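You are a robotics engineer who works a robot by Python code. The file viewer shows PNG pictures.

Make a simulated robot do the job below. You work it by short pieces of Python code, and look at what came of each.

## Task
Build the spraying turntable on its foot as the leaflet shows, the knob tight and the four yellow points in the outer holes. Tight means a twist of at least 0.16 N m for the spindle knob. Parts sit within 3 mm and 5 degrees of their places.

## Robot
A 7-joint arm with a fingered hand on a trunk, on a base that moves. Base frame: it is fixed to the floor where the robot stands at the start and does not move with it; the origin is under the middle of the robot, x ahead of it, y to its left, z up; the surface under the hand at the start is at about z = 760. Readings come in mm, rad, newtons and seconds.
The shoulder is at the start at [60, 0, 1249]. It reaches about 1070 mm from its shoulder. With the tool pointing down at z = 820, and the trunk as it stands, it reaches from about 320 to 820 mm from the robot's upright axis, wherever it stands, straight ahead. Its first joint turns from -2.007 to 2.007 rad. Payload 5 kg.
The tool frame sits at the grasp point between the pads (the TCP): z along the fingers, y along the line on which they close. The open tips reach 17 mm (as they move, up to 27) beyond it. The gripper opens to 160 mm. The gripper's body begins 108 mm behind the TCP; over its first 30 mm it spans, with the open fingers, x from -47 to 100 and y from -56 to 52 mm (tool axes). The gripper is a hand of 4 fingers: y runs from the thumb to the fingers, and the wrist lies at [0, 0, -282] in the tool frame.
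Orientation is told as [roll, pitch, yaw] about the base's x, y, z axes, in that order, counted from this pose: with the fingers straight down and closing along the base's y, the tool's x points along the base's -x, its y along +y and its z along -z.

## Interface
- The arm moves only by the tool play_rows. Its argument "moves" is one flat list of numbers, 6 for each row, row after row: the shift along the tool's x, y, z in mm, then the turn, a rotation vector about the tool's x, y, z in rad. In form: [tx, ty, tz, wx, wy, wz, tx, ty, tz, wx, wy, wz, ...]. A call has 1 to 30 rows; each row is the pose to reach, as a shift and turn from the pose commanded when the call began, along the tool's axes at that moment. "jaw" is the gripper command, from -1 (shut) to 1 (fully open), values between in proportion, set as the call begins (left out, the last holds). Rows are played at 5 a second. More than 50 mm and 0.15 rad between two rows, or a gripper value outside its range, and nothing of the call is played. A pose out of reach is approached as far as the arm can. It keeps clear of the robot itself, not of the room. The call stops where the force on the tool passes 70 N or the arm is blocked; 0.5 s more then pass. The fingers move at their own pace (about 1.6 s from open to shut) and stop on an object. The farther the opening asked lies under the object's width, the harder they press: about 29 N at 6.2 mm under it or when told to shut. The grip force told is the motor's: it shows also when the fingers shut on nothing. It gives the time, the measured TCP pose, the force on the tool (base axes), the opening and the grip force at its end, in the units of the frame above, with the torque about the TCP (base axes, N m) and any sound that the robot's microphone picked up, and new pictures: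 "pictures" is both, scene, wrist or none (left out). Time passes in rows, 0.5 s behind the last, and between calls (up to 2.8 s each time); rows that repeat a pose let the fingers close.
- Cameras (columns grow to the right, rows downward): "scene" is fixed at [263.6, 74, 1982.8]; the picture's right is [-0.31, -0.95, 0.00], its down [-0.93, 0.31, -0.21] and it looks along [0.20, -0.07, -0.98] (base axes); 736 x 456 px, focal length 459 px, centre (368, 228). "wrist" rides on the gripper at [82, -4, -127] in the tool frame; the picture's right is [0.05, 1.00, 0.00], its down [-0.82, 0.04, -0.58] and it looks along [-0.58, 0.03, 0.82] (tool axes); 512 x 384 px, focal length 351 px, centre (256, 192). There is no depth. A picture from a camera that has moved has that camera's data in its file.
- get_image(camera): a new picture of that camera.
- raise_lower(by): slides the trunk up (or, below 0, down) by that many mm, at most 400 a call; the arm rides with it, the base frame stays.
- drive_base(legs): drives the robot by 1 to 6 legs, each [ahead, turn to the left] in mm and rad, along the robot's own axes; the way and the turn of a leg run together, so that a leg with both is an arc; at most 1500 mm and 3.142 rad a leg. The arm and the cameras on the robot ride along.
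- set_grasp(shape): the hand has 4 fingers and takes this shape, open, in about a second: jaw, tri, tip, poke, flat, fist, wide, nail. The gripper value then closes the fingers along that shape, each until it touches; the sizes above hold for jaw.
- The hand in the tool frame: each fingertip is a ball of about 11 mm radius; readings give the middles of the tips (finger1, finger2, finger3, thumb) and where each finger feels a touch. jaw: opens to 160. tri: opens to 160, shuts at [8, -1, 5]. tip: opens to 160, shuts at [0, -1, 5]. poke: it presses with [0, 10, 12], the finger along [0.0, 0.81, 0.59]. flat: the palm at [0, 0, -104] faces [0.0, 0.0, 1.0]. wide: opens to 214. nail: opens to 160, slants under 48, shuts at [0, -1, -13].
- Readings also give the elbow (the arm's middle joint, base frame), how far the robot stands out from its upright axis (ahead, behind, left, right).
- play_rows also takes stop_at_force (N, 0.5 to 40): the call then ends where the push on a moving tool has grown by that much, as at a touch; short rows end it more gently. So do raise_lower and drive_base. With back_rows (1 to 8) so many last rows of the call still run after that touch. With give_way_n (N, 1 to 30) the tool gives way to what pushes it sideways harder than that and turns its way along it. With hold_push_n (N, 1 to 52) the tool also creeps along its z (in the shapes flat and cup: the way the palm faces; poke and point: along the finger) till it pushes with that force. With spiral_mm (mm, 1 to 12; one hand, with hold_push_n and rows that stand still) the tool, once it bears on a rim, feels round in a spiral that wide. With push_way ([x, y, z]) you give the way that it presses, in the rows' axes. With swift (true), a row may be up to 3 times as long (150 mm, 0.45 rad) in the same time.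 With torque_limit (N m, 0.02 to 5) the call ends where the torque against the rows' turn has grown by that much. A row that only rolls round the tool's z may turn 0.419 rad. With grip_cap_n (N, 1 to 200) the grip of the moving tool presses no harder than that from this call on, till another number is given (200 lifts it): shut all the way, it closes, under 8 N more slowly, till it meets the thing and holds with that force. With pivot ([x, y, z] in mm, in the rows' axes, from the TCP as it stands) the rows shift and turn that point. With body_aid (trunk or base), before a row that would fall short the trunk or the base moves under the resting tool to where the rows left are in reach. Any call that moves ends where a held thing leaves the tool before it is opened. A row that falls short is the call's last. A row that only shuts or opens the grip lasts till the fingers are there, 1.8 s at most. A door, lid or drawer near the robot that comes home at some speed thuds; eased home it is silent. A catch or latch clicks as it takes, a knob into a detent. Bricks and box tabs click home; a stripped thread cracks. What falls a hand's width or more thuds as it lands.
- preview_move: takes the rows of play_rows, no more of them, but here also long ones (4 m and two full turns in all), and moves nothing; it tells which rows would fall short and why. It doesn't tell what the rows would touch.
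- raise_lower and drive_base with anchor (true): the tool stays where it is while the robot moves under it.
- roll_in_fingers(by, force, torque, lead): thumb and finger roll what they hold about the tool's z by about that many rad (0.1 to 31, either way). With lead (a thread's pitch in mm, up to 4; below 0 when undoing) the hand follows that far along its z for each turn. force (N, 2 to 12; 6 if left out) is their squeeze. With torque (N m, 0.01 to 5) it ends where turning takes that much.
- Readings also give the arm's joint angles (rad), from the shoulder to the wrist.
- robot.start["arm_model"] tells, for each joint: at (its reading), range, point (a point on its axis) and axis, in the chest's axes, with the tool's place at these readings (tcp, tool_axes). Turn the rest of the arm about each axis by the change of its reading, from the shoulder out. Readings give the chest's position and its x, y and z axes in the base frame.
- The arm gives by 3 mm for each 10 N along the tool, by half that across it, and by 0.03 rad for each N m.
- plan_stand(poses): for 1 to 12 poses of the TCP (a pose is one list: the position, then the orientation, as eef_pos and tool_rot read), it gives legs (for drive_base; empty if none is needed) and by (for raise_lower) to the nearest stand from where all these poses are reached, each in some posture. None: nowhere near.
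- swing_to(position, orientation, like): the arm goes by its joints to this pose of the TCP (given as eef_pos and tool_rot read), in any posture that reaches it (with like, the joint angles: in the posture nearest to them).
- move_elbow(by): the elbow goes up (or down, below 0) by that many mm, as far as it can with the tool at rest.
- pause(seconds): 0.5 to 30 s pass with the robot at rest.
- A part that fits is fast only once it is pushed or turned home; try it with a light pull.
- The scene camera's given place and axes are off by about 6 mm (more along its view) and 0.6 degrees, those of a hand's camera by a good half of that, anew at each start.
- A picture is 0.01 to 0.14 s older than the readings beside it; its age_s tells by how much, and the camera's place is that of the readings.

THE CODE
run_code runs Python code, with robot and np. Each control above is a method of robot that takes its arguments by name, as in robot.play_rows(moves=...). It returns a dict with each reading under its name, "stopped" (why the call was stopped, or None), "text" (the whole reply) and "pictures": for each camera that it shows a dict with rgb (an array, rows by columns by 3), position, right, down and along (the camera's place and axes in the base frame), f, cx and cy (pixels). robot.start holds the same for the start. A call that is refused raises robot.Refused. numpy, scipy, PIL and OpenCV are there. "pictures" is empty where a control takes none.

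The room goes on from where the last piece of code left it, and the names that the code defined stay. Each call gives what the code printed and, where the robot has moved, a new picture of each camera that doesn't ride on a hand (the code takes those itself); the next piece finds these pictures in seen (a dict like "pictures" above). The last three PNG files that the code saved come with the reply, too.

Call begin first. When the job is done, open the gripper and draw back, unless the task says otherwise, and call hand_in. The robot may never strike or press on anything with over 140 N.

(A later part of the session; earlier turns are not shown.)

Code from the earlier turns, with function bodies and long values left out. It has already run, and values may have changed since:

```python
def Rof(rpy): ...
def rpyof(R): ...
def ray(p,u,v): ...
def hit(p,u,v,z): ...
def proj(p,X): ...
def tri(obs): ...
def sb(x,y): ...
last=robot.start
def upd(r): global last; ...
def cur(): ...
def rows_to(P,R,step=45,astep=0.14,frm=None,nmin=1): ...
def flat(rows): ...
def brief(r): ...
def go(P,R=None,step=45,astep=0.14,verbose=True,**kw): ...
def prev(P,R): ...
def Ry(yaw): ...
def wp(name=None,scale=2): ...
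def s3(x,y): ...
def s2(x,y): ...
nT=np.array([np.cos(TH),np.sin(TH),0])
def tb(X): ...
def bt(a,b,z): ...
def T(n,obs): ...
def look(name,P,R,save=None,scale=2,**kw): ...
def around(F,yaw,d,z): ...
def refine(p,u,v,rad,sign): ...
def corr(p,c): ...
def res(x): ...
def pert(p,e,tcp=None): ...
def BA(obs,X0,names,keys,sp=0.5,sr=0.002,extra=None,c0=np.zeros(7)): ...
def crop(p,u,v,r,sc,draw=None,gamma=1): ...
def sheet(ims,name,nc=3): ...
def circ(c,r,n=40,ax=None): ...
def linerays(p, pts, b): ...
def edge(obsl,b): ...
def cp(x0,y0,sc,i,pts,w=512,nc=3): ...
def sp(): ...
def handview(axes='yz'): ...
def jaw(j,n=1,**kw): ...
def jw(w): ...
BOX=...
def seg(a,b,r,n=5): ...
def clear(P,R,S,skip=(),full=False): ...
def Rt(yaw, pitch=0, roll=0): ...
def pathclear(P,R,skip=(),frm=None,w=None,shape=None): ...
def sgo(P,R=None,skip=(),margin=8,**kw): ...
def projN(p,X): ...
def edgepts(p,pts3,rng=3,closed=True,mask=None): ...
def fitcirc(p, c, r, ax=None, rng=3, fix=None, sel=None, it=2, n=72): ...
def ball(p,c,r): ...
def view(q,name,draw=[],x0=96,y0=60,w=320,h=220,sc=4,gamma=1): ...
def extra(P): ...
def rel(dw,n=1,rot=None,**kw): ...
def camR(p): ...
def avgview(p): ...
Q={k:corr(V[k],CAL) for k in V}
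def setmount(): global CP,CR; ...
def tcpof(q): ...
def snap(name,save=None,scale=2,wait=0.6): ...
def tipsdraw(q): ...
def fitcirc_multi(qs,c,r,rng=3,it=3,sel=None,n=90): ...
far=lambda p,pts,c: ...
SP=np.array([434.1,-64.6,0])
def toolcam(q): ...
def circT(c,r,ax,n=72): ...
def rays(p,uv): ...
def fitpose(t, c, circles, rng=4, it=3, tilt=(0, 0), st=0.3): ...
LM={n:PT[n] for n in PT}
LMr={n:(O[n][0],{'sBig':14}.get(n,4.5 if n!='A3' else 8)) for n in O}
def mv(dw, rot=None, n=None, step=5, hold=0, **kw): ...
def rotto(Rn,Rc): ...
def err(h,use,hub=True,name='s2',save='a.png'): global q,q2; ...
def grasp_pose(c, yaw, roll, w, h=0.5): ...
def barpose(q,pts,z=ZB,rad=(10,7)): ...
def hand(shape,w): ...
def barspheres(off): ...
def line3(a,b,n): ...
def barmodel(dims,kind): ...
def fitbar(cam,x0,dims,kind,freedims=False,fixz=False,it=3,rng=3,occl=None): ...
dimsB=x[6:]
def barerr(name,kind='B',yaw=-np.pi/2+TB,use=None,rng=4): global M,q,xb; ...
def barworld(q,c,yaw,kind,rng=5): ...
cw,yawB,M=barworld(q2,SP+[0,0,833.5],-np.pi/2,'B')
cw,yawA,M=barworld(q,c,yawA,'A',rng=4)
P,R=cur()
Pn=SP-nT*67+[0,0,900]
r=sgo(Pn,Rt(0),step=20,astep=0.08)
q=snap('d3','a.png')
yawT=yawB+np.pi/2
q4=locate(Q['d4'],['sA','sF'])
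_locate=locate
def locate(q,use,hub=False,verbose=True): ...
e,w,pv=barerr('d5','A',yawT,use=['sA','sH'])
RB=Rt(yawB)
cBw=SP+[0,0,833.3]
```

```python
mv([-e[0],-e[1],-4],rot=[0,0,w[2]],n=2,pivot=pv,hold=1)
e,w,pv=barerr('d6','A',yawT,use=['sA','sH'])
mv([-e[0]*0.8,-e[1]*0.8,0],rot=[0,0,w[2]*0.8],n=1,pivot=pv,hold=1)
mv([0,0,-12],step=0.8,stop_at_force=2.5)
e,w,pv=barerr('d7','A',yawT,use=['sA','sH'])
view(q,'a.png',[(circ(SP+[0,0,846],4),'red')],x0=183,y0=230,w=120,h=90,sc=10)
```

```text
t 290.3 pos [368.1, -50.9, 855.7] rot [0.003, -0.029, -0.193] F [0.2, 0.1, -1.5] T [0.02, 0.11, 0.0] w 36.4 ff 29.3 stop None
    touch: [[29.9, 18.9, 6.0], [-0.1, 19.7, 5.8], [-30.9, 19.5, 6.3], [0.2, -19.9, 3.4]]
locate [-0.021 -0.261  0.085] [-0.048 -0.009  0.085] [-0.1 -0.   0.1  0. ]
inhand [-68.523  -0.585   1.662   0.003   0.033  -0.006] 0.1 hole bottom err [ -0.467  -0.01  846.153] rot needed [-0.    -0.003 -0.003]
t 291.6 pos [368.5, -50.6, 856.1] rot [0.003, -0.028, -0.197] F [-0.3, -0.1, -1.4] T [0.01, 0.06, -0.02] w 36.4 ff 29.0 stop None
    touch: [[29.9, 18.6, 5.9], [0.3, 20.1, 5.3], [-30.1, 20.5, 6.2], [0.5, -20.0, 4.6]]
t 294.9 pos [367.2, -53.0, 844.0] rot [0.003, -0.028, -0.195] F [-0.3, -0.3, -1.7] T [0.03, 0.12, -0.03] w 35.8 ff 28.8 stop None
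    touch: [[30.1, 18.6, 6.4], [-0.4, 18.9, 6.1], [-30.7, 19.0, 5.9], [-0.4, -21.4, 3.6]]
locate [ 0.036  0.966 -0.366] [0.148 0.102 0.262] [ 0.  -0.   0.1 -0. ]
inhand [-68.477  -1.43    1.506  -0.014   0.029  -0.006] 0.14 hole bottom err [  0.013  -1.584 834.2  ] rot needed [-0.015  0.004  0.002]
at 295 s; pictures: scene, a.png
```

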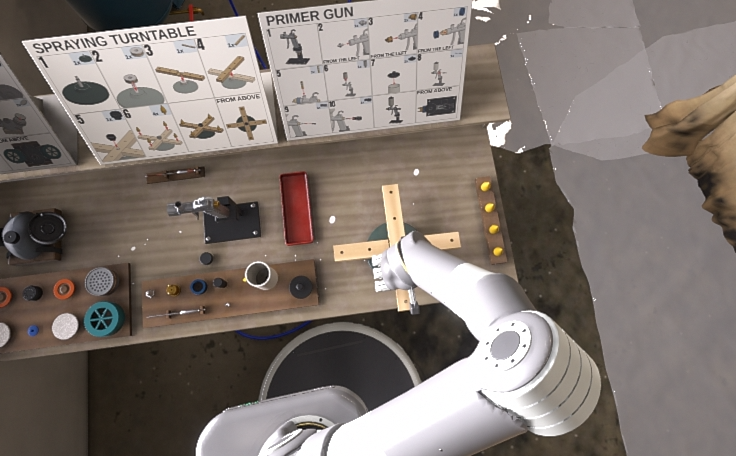

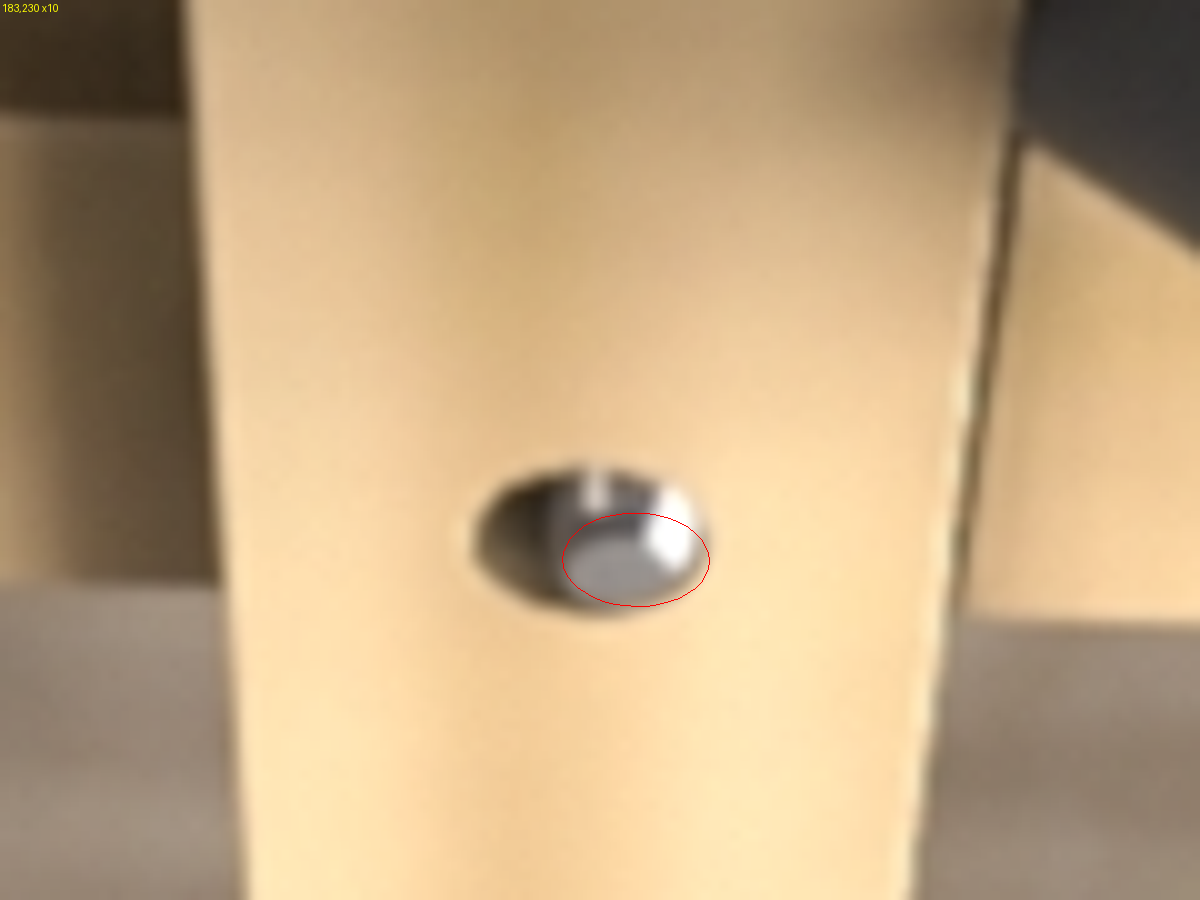

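```python
mv(bt(0,1.6,0.3),n=1,hold=1)
e,w,pv=barerr('d8','A',yawT,use=['sA','sH'])
view(q,'a.png',[(circ(SP+[0,0,846],4),'red')],x0=183,y0=230,w=120,h=90,sc=8)
mv([0,0,-13],step=0.8,stop_at_force=3)
e,w,pv=barerr('d9','A',yawT,use=['sA','sH'])
view(q,'b.png',[(circ(SP+[0,0,846],4),'red')],x0=183,y0=230,w=120,h=90,sc=8)
```

```text
t 296.1 pos [368.4, -49.6, 844.8] rot [0.001, -0.03, -0.196] F [0.7, 0.2, -1.8] T [0.02, 0.13, -0.01] w 35.8 ff 29.0 stop None
    touch: [[29.8, 18.8, 5.6], [0.2, 18.9, 5.7], [-30.6, 18.9, 6.0], [1.1, -20.8, 4.7]]
locate [ 0.088  0.934 -0.293] [0.142 0.084 0.384] [-0.1 -0.   0.2  0. ]
inhand [-68.458  -1.379   1.607  -0.014   0.03   -0.006] 0.11 hole bottom err [  0.41    0.796 835.423] rot needed [-0.015  0.002  0.003]
t 298.6 pos [367.7, -49.4, 840.8] rot [0.001, -0.03, -0.196] F [0.6, 0.9, -2.1] T [0.01, 0.08, -0.03] w 36.1 ff 28.9 stop stopped in row 7: the force on the tool changed by as much as was asked; the commanded pose now lies on the row's line, as far along as the tool got
    touch: [[29.2, 19.1, 5.7], [0.6, 18.3, 6.5], [-29.6, 19.3, 6.2], [-0.1, -20.8, 3.2]]
locate [ 0.094 -0.33   0.254] [-0.068 -0.05  -0.098] [-0.  0. -0. -0.]
inhand [-68.449  -1.352   1.698  -0.011   0.032  -0.006] 0.19 hole bottom err [ -0.098   0.424 831.909] rot needed [-0.013  0.     0.001]
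at 299 s; pictures: scene, a.png, b.png
```

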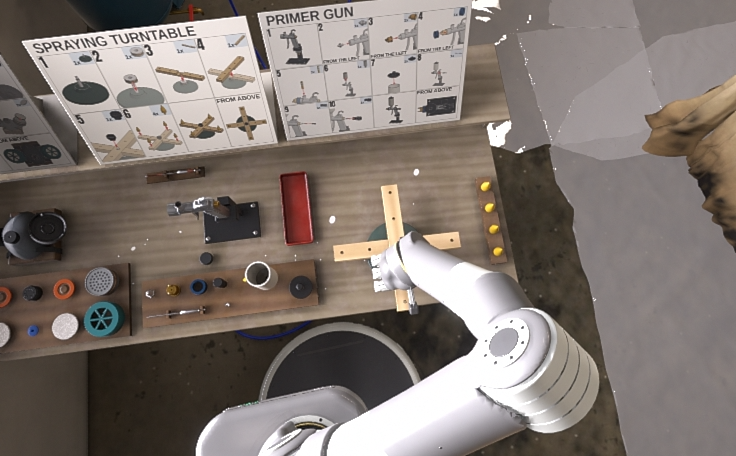

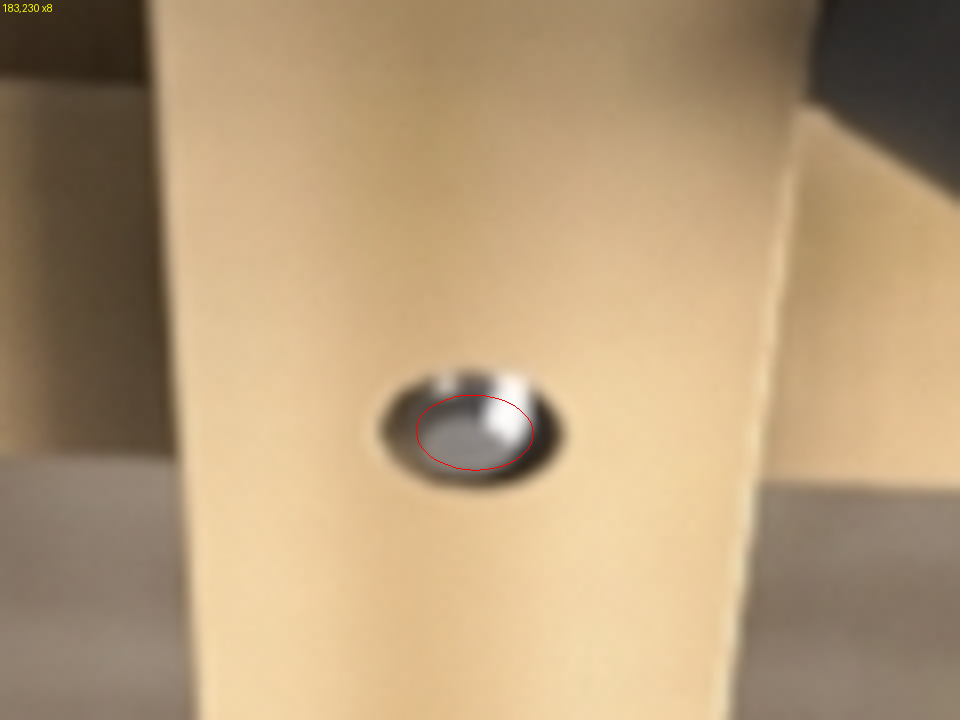

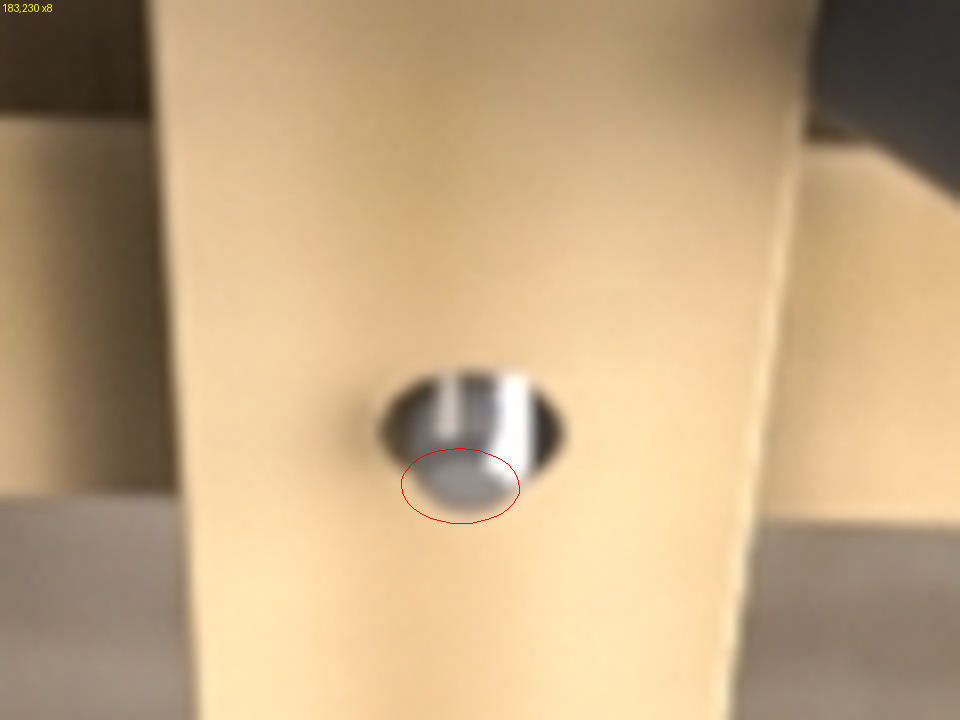

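```python
print(last['mean force'],last['torque'])
mv([0,0,-10.5],step=0.7,stop_at_force=4)
e,w,pv=barerr('d10','A',yawT,use=['sA','sH']);print(last['mean force'],last['torque'])
view(q,'b.png',[(circ(SP+[0,0,846],4),'red')],x0=183,y0=230,w=120,h=90,sc=8)
```

```text
[-0.45, -0.03, -1.6] [0.03, 0.14, 0.0]
t 302.6 pos [368.5, -49.4, 831.7] rot [0.001, -0.035, -0.199] F [0.2, 0.7, 1.6] T [0.02, -0.06, 0.02] w 35.7 ff 28.2 stop None
    touch: [[28.8, 19.3, 5.6], [0.2, 18.7, 5.8], [-30.4, 18.5, 6.6], [-0.8, -21.4, 3.7]]
locate [-0.043 -1.414 -0.006] [0.008 0.208 0.079] [-1.4  0.1  0.4 -0.1]
inhand [-68.393  -1.279   0.332  -0.023   0.014  -0.006] 0.21 hole bottom err [  0.804  -0.542 823.441] rot needed [-0.021  0.026  0.001]
[-0.31, 0.19, 2.33] [0.03, -0.06, -0.01]
at 303 s; pictures: scene, b.png
```

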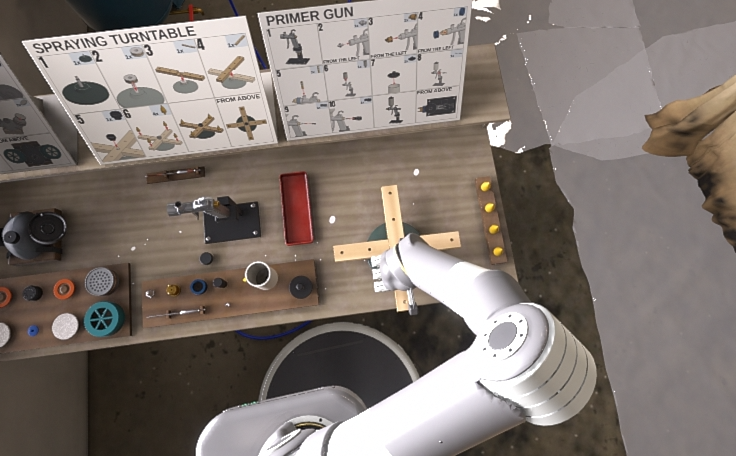

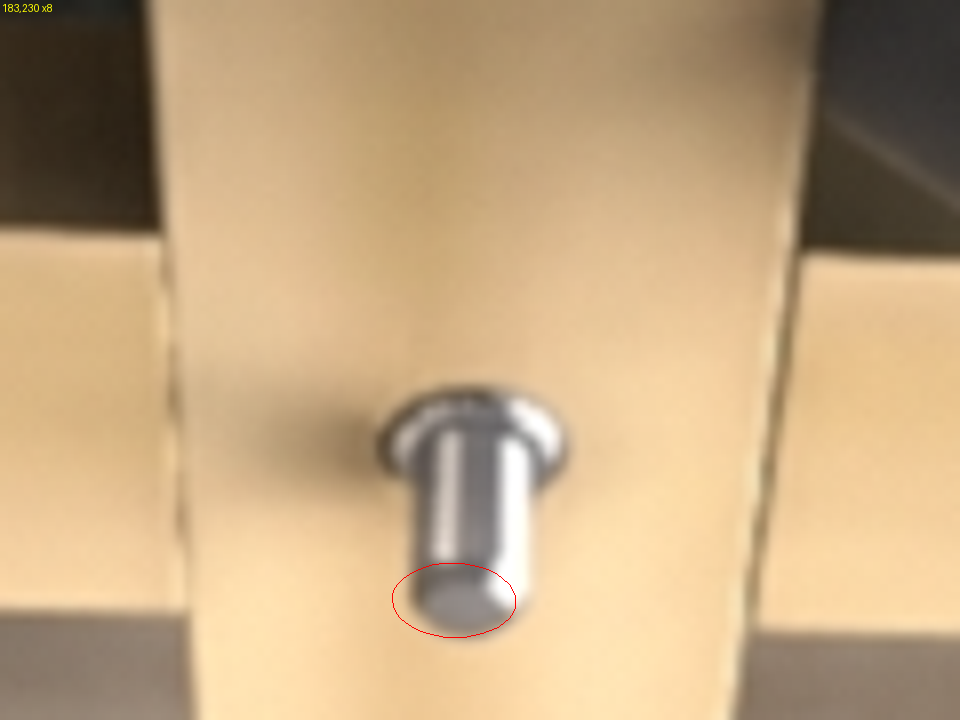

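```python
mv([0,0,0.8],n=1)
jaw(jw(41),n=3,grip_cap_n=200)
jaw(jw(56),n=2)
mv([0,0,45],step=8)
HELD=[]
BOX['crossA']=(276,600,-6,38,812,835)
sgo(SP-nT*20+[0,0,990],Rt(0),step=25)
upd(robot.set_grasp(shape='tip'))
q=snap('d11','a.png');q2=locate(q,['sH','sC','sF','sBig'])
cw,yawB,M1=barworld(q2,SP+[0,0,833.3],yawB,'B',rng=3)
cw,yawA,M2=barworld(q2,SP+[0,0,833.3],yawT,'A',rng=3)
view(q2,'b.png',[(m,'red') for m in M1+M2],x0=0,y0=0,w=512,h=384,sc=3)
```

```text
t 303.7 pos [368.8, -49.5, 832.0] rot [0.002, -0.034, -0.198] F [-2.4, 0.5, 2.6] T [0.03, 0.01, 0.0] w 35.7 ff 29.0 stop None
    touch: [[29.9, 19.4, 6.2], [-0.1, 19.1, 5.9], [-30.5, 19.2, 6.0], [0.3, -21.3, 4.2]]
jaw -0.488 w 40.5 ff 0.1 [[30.6, 29.0, 6.3], [0.4, 29.4, 6.2], [-30.0, 29.3, 6.1], [0.8, -33.0, 3.5]] None
jaw -0.3 w 56.4 ff 0.0 [[29.6, 37.5, 6.4], [0.3, 38.1, 5.8], [-30.0, 38.3, 5.8], [1.0, -41.7, 3.8]] None
t 307.3 pos [368.6, -49.3, 875.3] rot [0.002, -0.033, -0.198] F [-0.4, -0.2, -0.6] T [-0.03, 0.02, -0.01] w 56.4 ff 0.1 stop None
t 308.7 pos [414.7, -61.6, 989.7] rot [0.003, 0.002, -0.182] F [-0.3, -1.0, 0.4] T [0.0, 0.01, -0.01] w 56.4 ff 0.1 stop None
locate [ 0.231  0.187 -0.383] [ 0.304  0.135 -0.357] [-0.  -0.2  0.   0.1 -0.   0. ]
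centre [434.371 -64.658 832.773] table [438.852  16.347 832.773] rot [-0.001 -0.014  0.   ] yaw -1.5749366748528282 0.1
centre [433.892 -64.425 834.827] table [438.339  16.487 834.827] rot [ 0.025  0.008 -0.002] yaw -0.0059404070286966275 0.2
at 310 s; pictures: scene, a.png, b.png
```

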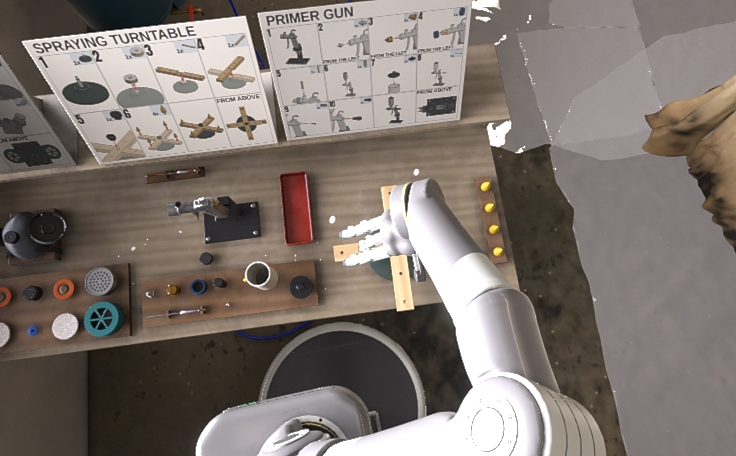

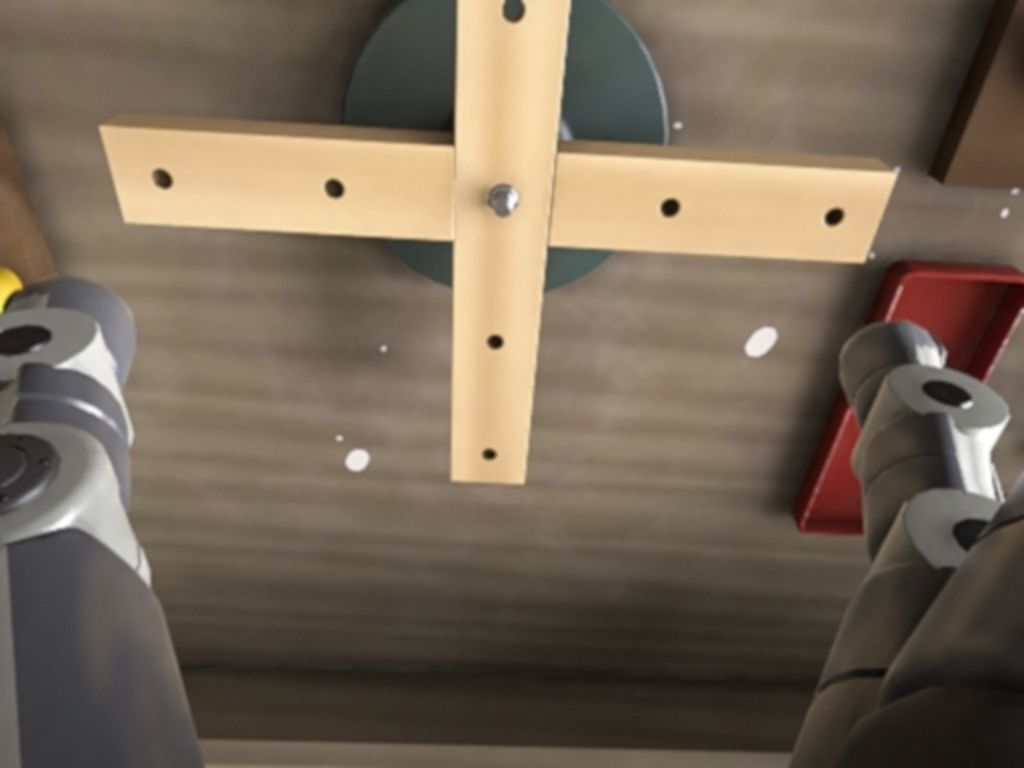

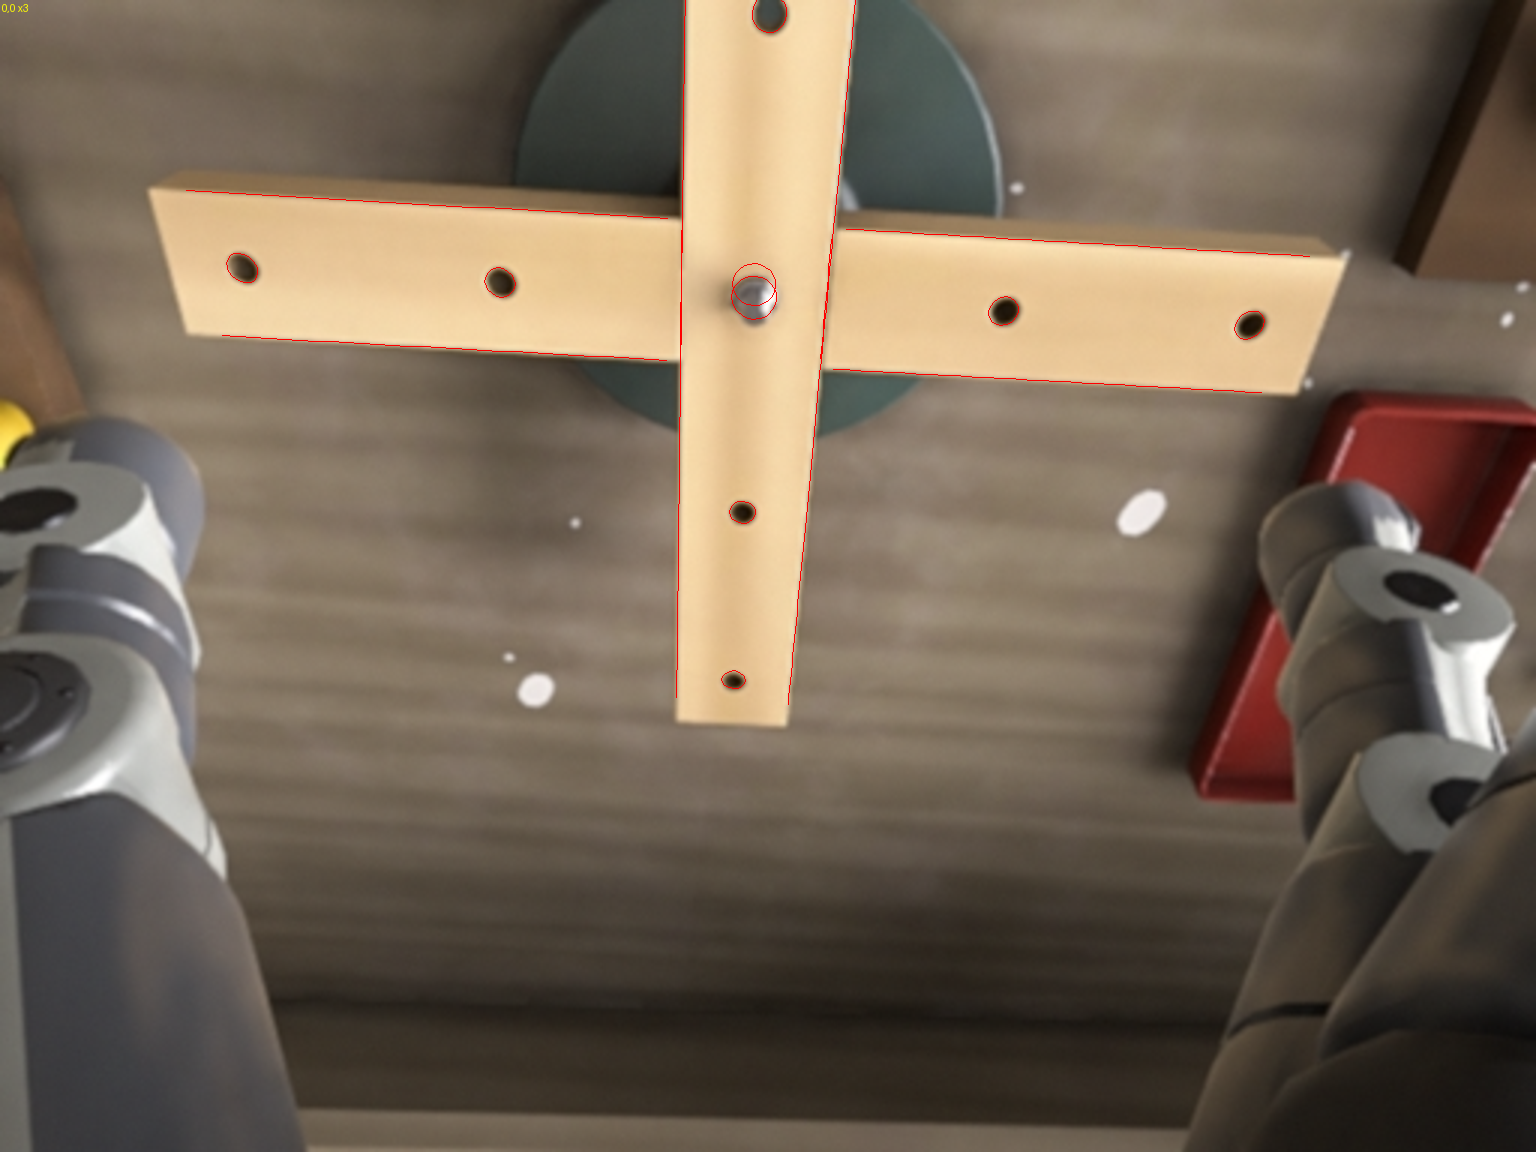

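```python
jaw(jw(48),n=2)
KN=T('knob',[(Q['W4'],*s3(669,254)),(Q['W5'],*s3(1075,306)),(Q['W2'],*s2(544,32)),(Q['b0'],*s3(207,166))])
T('board corner',[(Q['W5'],*s3(356,170)),(Q['f1'],*s2(606,541))])
print(tb(hit(Q['W4'],*s3(1122,168),775)),tb(hit(Q['W4'],*s3(215,135),775)))
T('filter',[(Q['W4'],*s3(343,48)),(Q['W5'],*s3(836,115)),(Q['g0'],*s3(27,35))])
del BOX['knob']
KN0=np.r_[KN[:2],0]
for yaw in (0,-0.2,-0.35,-0.5):
    print(yaw,clear(KN0+[0,0,780],Rt(yaw),hand('tip',48),full=True),pathclear(KN0+[0,0,780],Rt(yaw),frm=(KN0+[0,0,1100],Rt(yaw))))
```

```text
jaw -0.4 w 48.4 ff 0.1 [[30.6, 123.1, -13.7], [-0.4, 33.3, 6.3], [-30.2, 123.8, -15.0], [0.1, -36.8, 4.2]] None
knob [563.736 417.065 779.043] table [477.398 513.646 779.043] [array([-0.3,  0.4]), array([0.1, 0.5]), array([-0.1, -0.4]), array([-0.4, -1.1])]
board corner [476.394 148.871 773.931] table [440.881 233.961 773.931] [array([-0.1, -0.8]), array([-0.5,  0.3])]
[436.963 684.147 775.   ] [442.257 345.438 775.   ]
filter [473.988 327.768 805.019] table [405.608 409.364 805.019] [array([0.2, 0.3]), array([ 0.1, -0.6]), array([-0. ,  0.3])]
0 ({'board1': 1.0, 'items1': 7.4, 'post': 20.7, 'gunbody': 21.4, 'guntop': 25.2}, 3.0) (np.float64(1.0), np.float64(1.0), ({'board1': 1.0, 'items1': 7.4, 'post': 20.7, 'gunbody': 21.4, 'guntop': 25.2}, 3.0))
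-0.2 ({'board1': 7.8, 'gunbody': 16.4, 'items1': 18.3, 'guntop': 24.6, 'trigger': 26.1}, 3.0) (np.float64(7.717757913161535), np.float64(1.0), ({'board1': 7.7, 'gunbody': 16.4, 'items1': 18.3, 'guntop': 24.6, 'trigger': 26.1}, 3.0))
-0.35 ({'board1': 1.5, 'items1': 7.4, 'gunbody': 12.5, 'guntop': 22.2, 'trigger': 23.6}, 3.0) (np.float64(1.446705057396727), np.float64(1.0), ({'board1': 1.4, 'items1': 7.3, 'gunbody': 12.5, 'guntop': 22.2, 'trigger': 23.6}, 3.0))
-0.5 ({'board1': -4.2, 'items1': -3.0, 'gunbody': 10.0, 'guntop': 18.1, 'trigger': 19.0}, 3.0) (np.float64(-4.263296492879201), np.float64(1.0), ({'board1': -4.3, 'items1': -3.0, 'gunbody': 10.0, 'guntop': 18.1, 'trigger': 19.0}, 3.0))
at 313 s; pictures: scene
```

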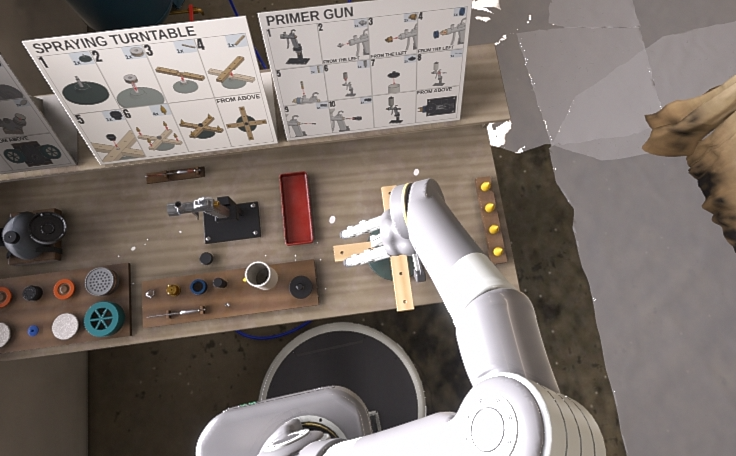

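```python
BOX['board1']=(300,442,230,688,700,776)
Rk=Rt(-0.18)
sgo(bt(450,150,1080),Rk)
sgo(bt(460,520,1080),Rk)
sgo(bt(470,520,870),Rk,step=25)
q=snap('k0','a.png')
sgo(KN0+[0,0,812],Rk,step=12)
q=snap('k1');P,R=tcpof(q);print(tb(P))
view(q,'b.png',[(circ(KN0+[0,0,779],17),'red'),(circ(KN0+[0,0,768],17),'green'),(circ(KN0+[0,0,760],11),'blue')],x0=176,y0=80,w=160,h=130,sc=7,gamma=0.7)
```

```text
t 314.3 pos [471.8, 65.0, 1080.6] rot [0.004, -0.002, -0.369] F [0.0, -0.8, 0.2] T [0.02, 0.01, 0.0] w 48.4 ff 0.0 stop None
t 316.6 pos [546.7, 426.3, 1080.7] rot [-0.006, 0.001, -0.365] F [0.7, 0.6, 0.1] T [0.03, -0.03, 0.02] w 48.4 ff 0.1 stop None
t 318.9 pos [556.4, 423.4, 867.8] rot [-0.004, 0.001, -0.363] F [-0.8, 0.7, 0.8] T [-0.03, 0.0, 0.0] w 48.4 ff 0.1 stop None
t 320.9 pos [563.9, 418.9, 812.2] rot [0.006, -0.003, -0.363] F [0.0, 0.4, 1.1] T [0.03, 0.02, 0.01] w 48.4 ff 0.0 stop None
[477.194 515.834 812.182]
at 321 s; pictures: scene, a.png, b.png
```

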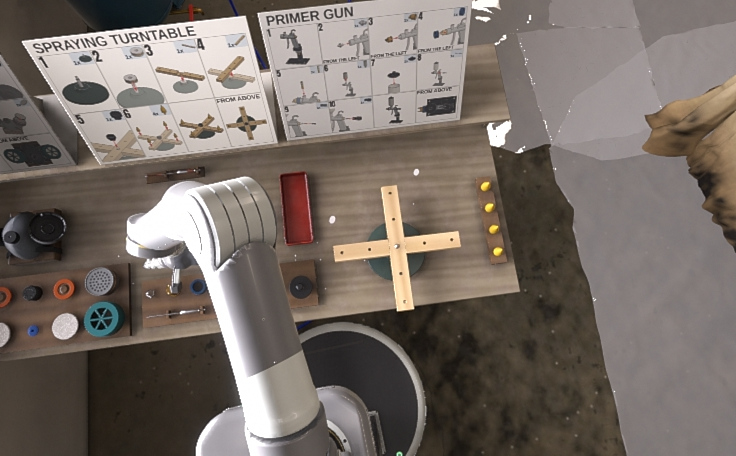

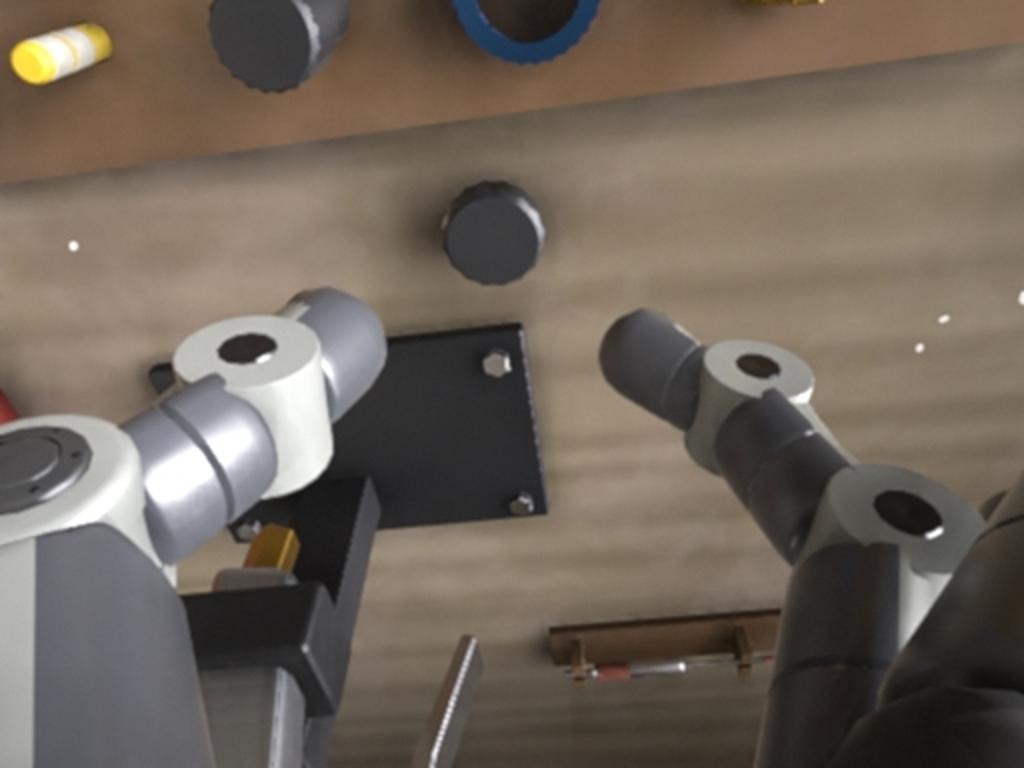

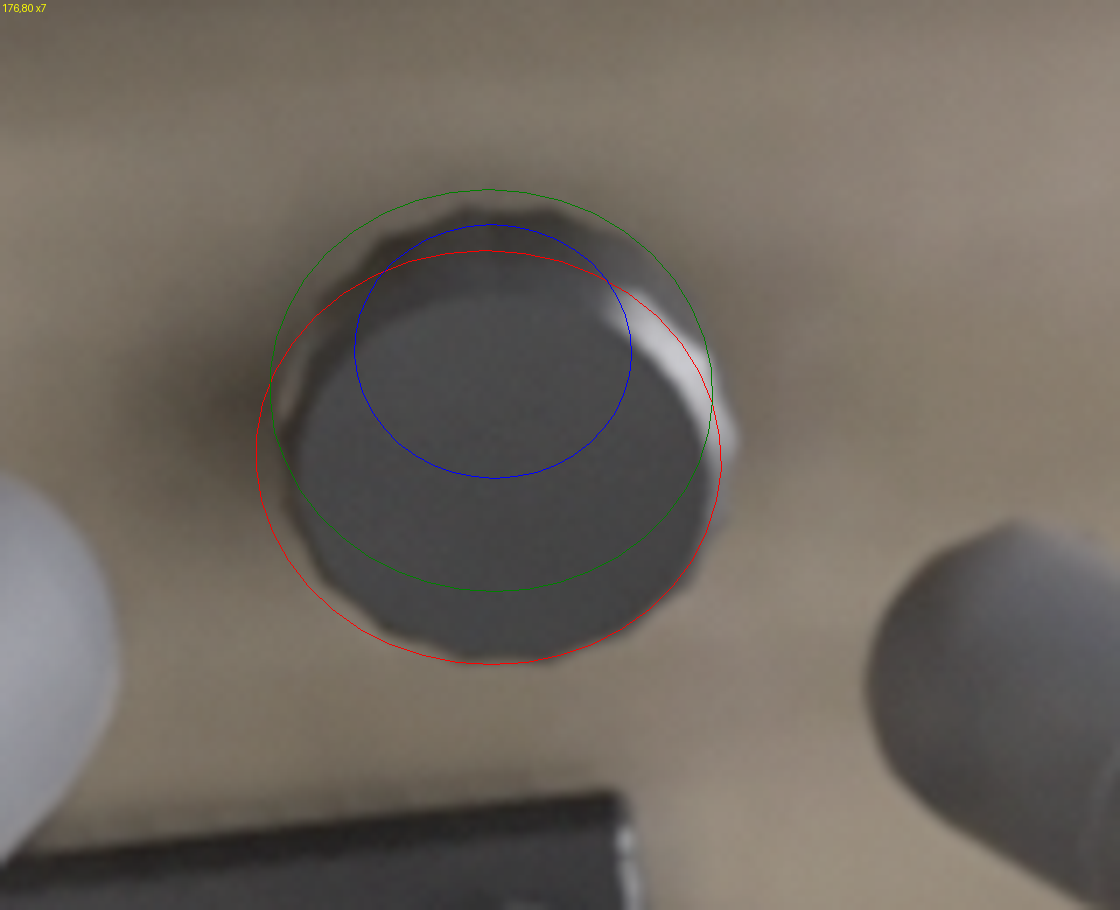

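```python
ims=[]
for k in ['k0','k1','b0','b1']:
    u,v=proj(Q[k],KN-[0,0,4]);ims.append(crop(Q[k],u,v,42,7,gamma=0.6))
sheet(ims,'a.png',nc=2)
c,r_,e=fitcirc_multi([Q[k] for k in ['k0','k1','b0','W4','W5','g0']],KN+bt(0.5,1,0),15,rng=2);print(c,tb(c),r_,e)
```

```text
[564.911 416.744 780.868] [478.612 513.546 780.868] 15.193021105266128 0.338507146768495
at 321 s; pictures: a.png
```

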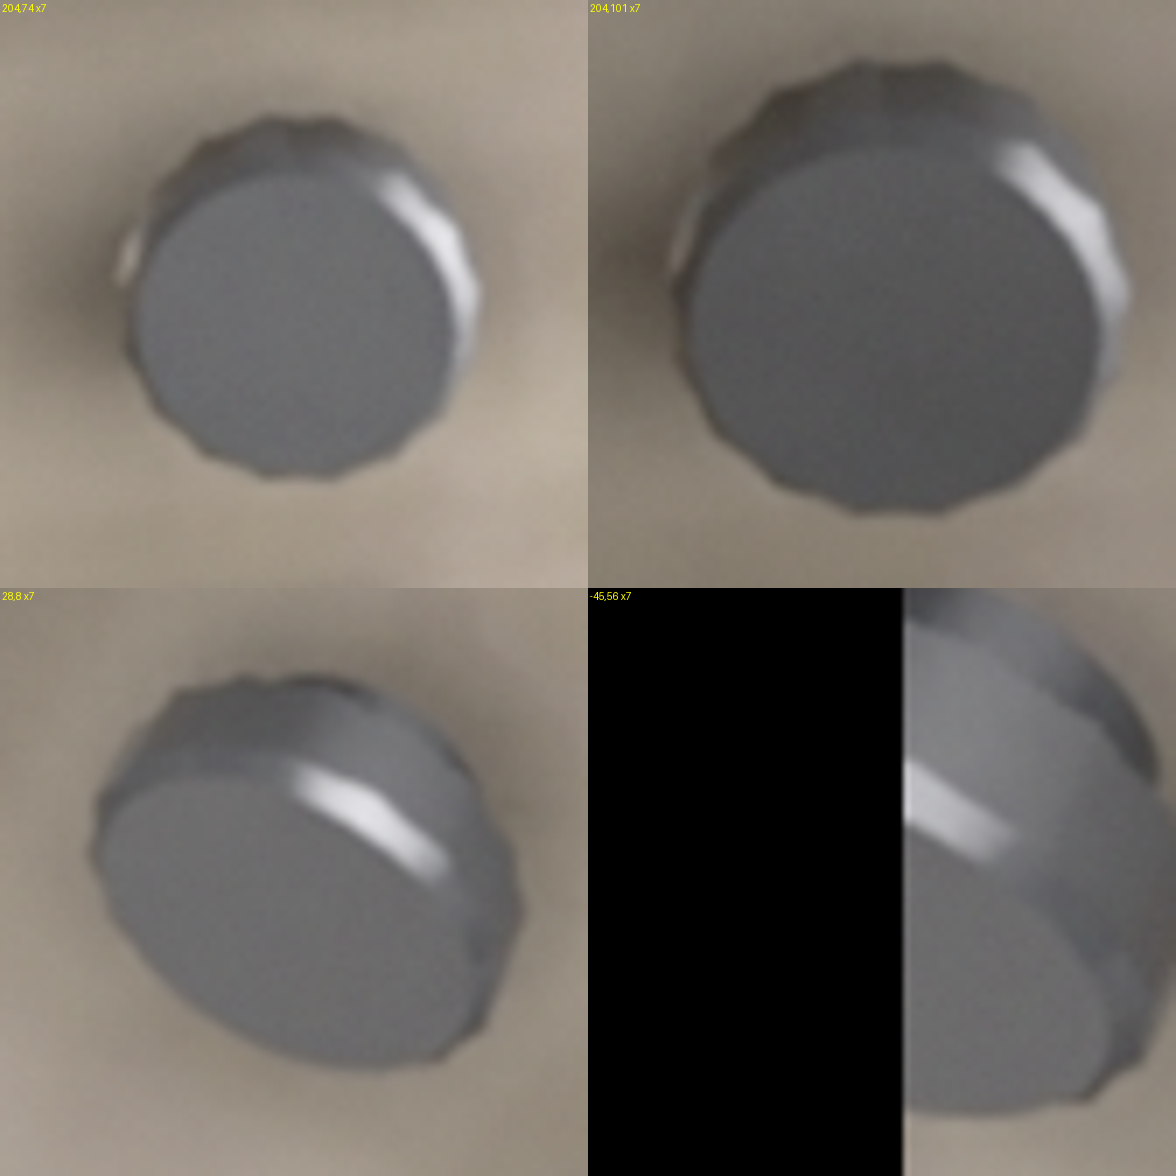

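```python
def knobtop(q,c0,z): 
    c,r_,e,n=fitcirc(q,np.r_[c0[:2],z],15,rng=3,it=3);return c,r_,e
P,R=tcpof(q)
c0=hit(q,204+(893-588+0.5)/7-0.5,101+(332+0.5)/7-0.5,780);c,r_,e=knobtop(q,c0,780);print(c0,c,r_,e,R.T@(c-P))
dt=R.T@(c0-P)
mv(R@[dt[0],dt[1]+0.5,0]+[0,0,-22],step=6)
q=snap('k2');P,R=tcpof(q);c,r_,e=knobtop(q,c0,780);dt=R.T@(c-P);print(c,r_,e,dt)
view(q,'a.png',[(circ(c,r_),'red')],x0=176,y0=100,w=160,h=130,sc=6,gamma=0.7)
mv(R@[dt[0],dt[1]+0.5,0]+[0,0,-2],n=1)
mv([0,0,-12],step=1.2,stop_at_force=2)
q=snap('k3');P,R=tcpof(q);c,r_,e=knobtop(q,c,780);dt=R.T@(c-P);print(P,c,r_,e,dt)
view(q,'b.png',[(circ(c,r_),'red')]+tipsdraw(q),x0=156,y0=120,w=200,h=130,sc=6,gamma=0.7)
```

```text
[564.297 417.83  780.   ] [565.091 417.551 780.   ] 15.226461315484967 0.12327286522332859 [-1.562 -1.392 32.179]
t 322.6 pos [563.6, 418.6, 790.5] rot [0.006, -0.003, -0.364] F [-0.3, 0.6, -0.2] T [0.01, -0.01, 0.02] w 48.4 ff 0.1 stop None
[564.399 418.282 780.   ] 15.126708340408513 0.16485425601011983 [-1.098 -0.275 10.9  ]
t 323.7 pos [565.6, 416.9, 789.2] rot [0.005, -0.004, -0.364] F [0.4, -0.6, -0.3] T [-0.02, 0.02, 0.0] w 48.4 ff 0.0 stop None
t 326.4 pos [566.1, 418.1, 779.2] rot [0.005, -0.006, -0.364] F [0.4, 0.3, 1.3] T [0.0, 0.01, 0.02] w 48.4 ff 0.1 stop stopped in row 10: the force on the tool changed by as much as was asked; the commanded pose now lies on the row's line, as far along as the tool got
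    touch: [-, -, -, [4.7, -41.0, 18.5]]
[565.584 418.138 779.605] [566.055 418.112 780.   ] 15.221401710132687 0.0862980555648889 [-0.451  0.145 -0.392]
at 327 s; pictures: scene, a.png, b.png
```

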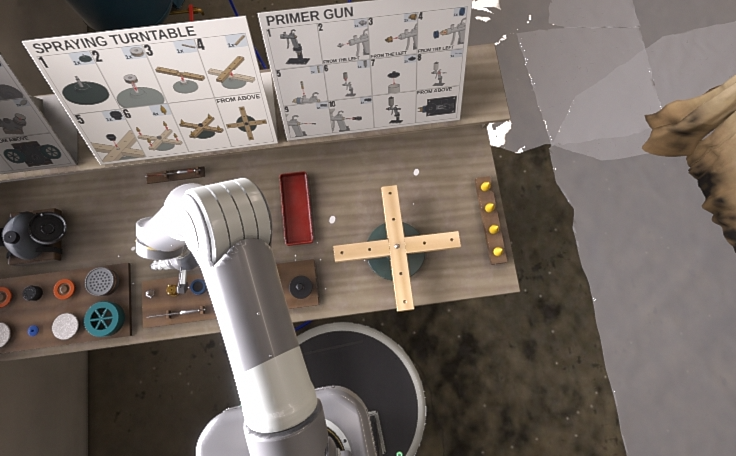

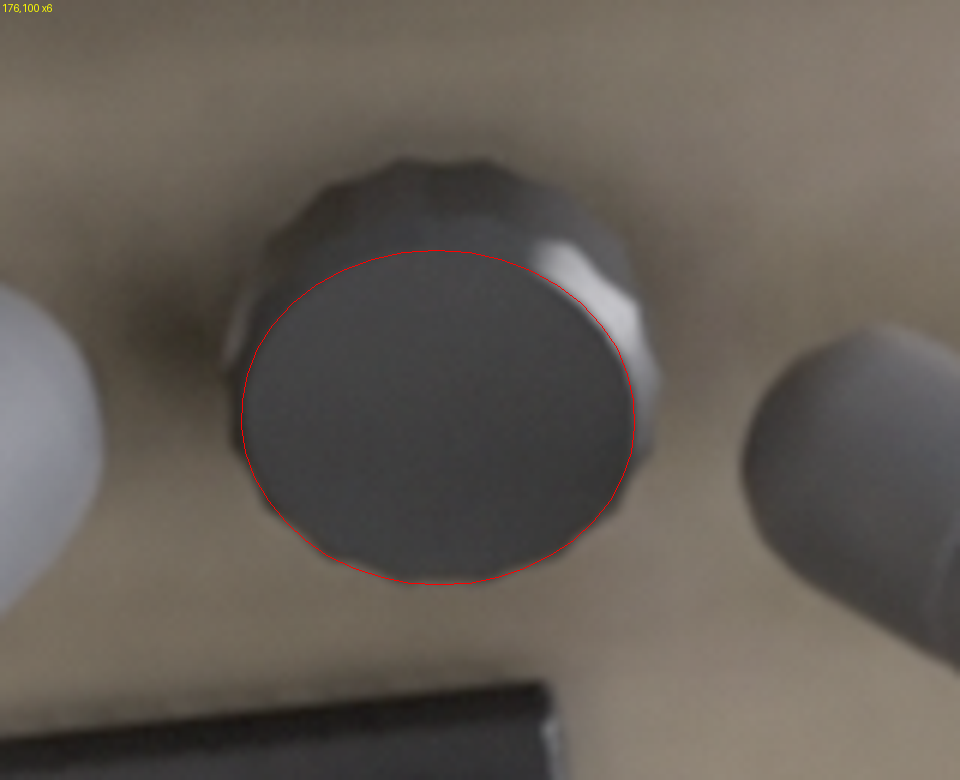

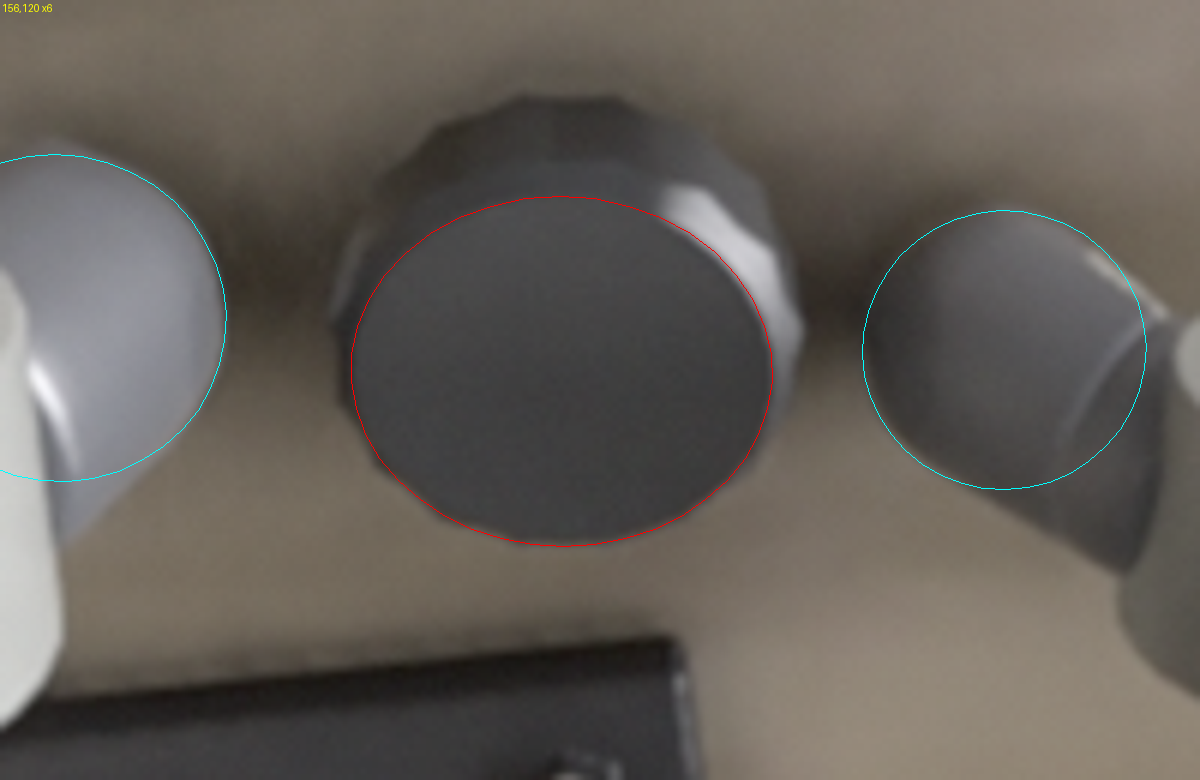

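```python
mv(R@[-0.3,1.2,-0.5],n=1,hold=1)
r=jaw(jw(26),n=6,grip_cap_n=12);print(r.get('touch'),r['contact_force'])
q=snap('k4');t=toolcam(q)
kc=[(0,15.2,None)]
x,e=fitpose(t,[0,-1,0],kc,rng=4,st=0.02);print(x,e)
mv([0,0,25],step=5)
q=snap('k5');t=toolcam(q);print(last['mean force'])
x,e=fitpose(t,x[:3],kc,rng=3,st=0.02);print(x,e)
ax=np.array([x[3],x[4],1])
view(t,'b.png',[(circT(x[:3],15.2,ax),'red'),(circT(x[:3]+12*ax,17,ax),'green')],x0=156,y0=120,w=200,h=130,sc=6,gamma=0.7)
```

```text
t 327.4 pos [567.0, 418.5, 778.1] rot [0.005, -0.006, -0.364] F [1.2, 0.6, 0.8] T [-0.05, 0.02, 0.01] w 48.4 ff 0.1 stop None
    touch: [-, -, -, [6.1, -39.9, 18.2]]
jaw -0.675 w 31.7 ff 12.0 [[30.0, 98.8, 3.3], [0.2, 23.5, 5.6], [-29.6, 95.0, 3.6], [0.1, -28.4, 4.6]] None
[None, [0.2, 14.0, 5.2], None, [-1.1, -17.8, 4.7]] [-0.5, -1.4, 1.0]
[ 0.699 -2.395 -1.918  0.027 -0.014] 0.13232845659554293
t 331.4 pos [565.1, 419.3, 805.0] rot [0.004, -0.005, -0.362] F [0.8, 0.5, -0.7] T [-0.03, -0.01, 0.01] w 31.7 ff 12.2 stop None
    touch: [-, [-0.9, 15.1, 4.8], -, [-1.2, -17.9, 3.9]]
[0.24, 0.34, -0.28]
[ 0.426 -2.365 -1.595 -0.021 -0.019] 0.10133041794555006
at 332 s; pictures: scene, b.png
```

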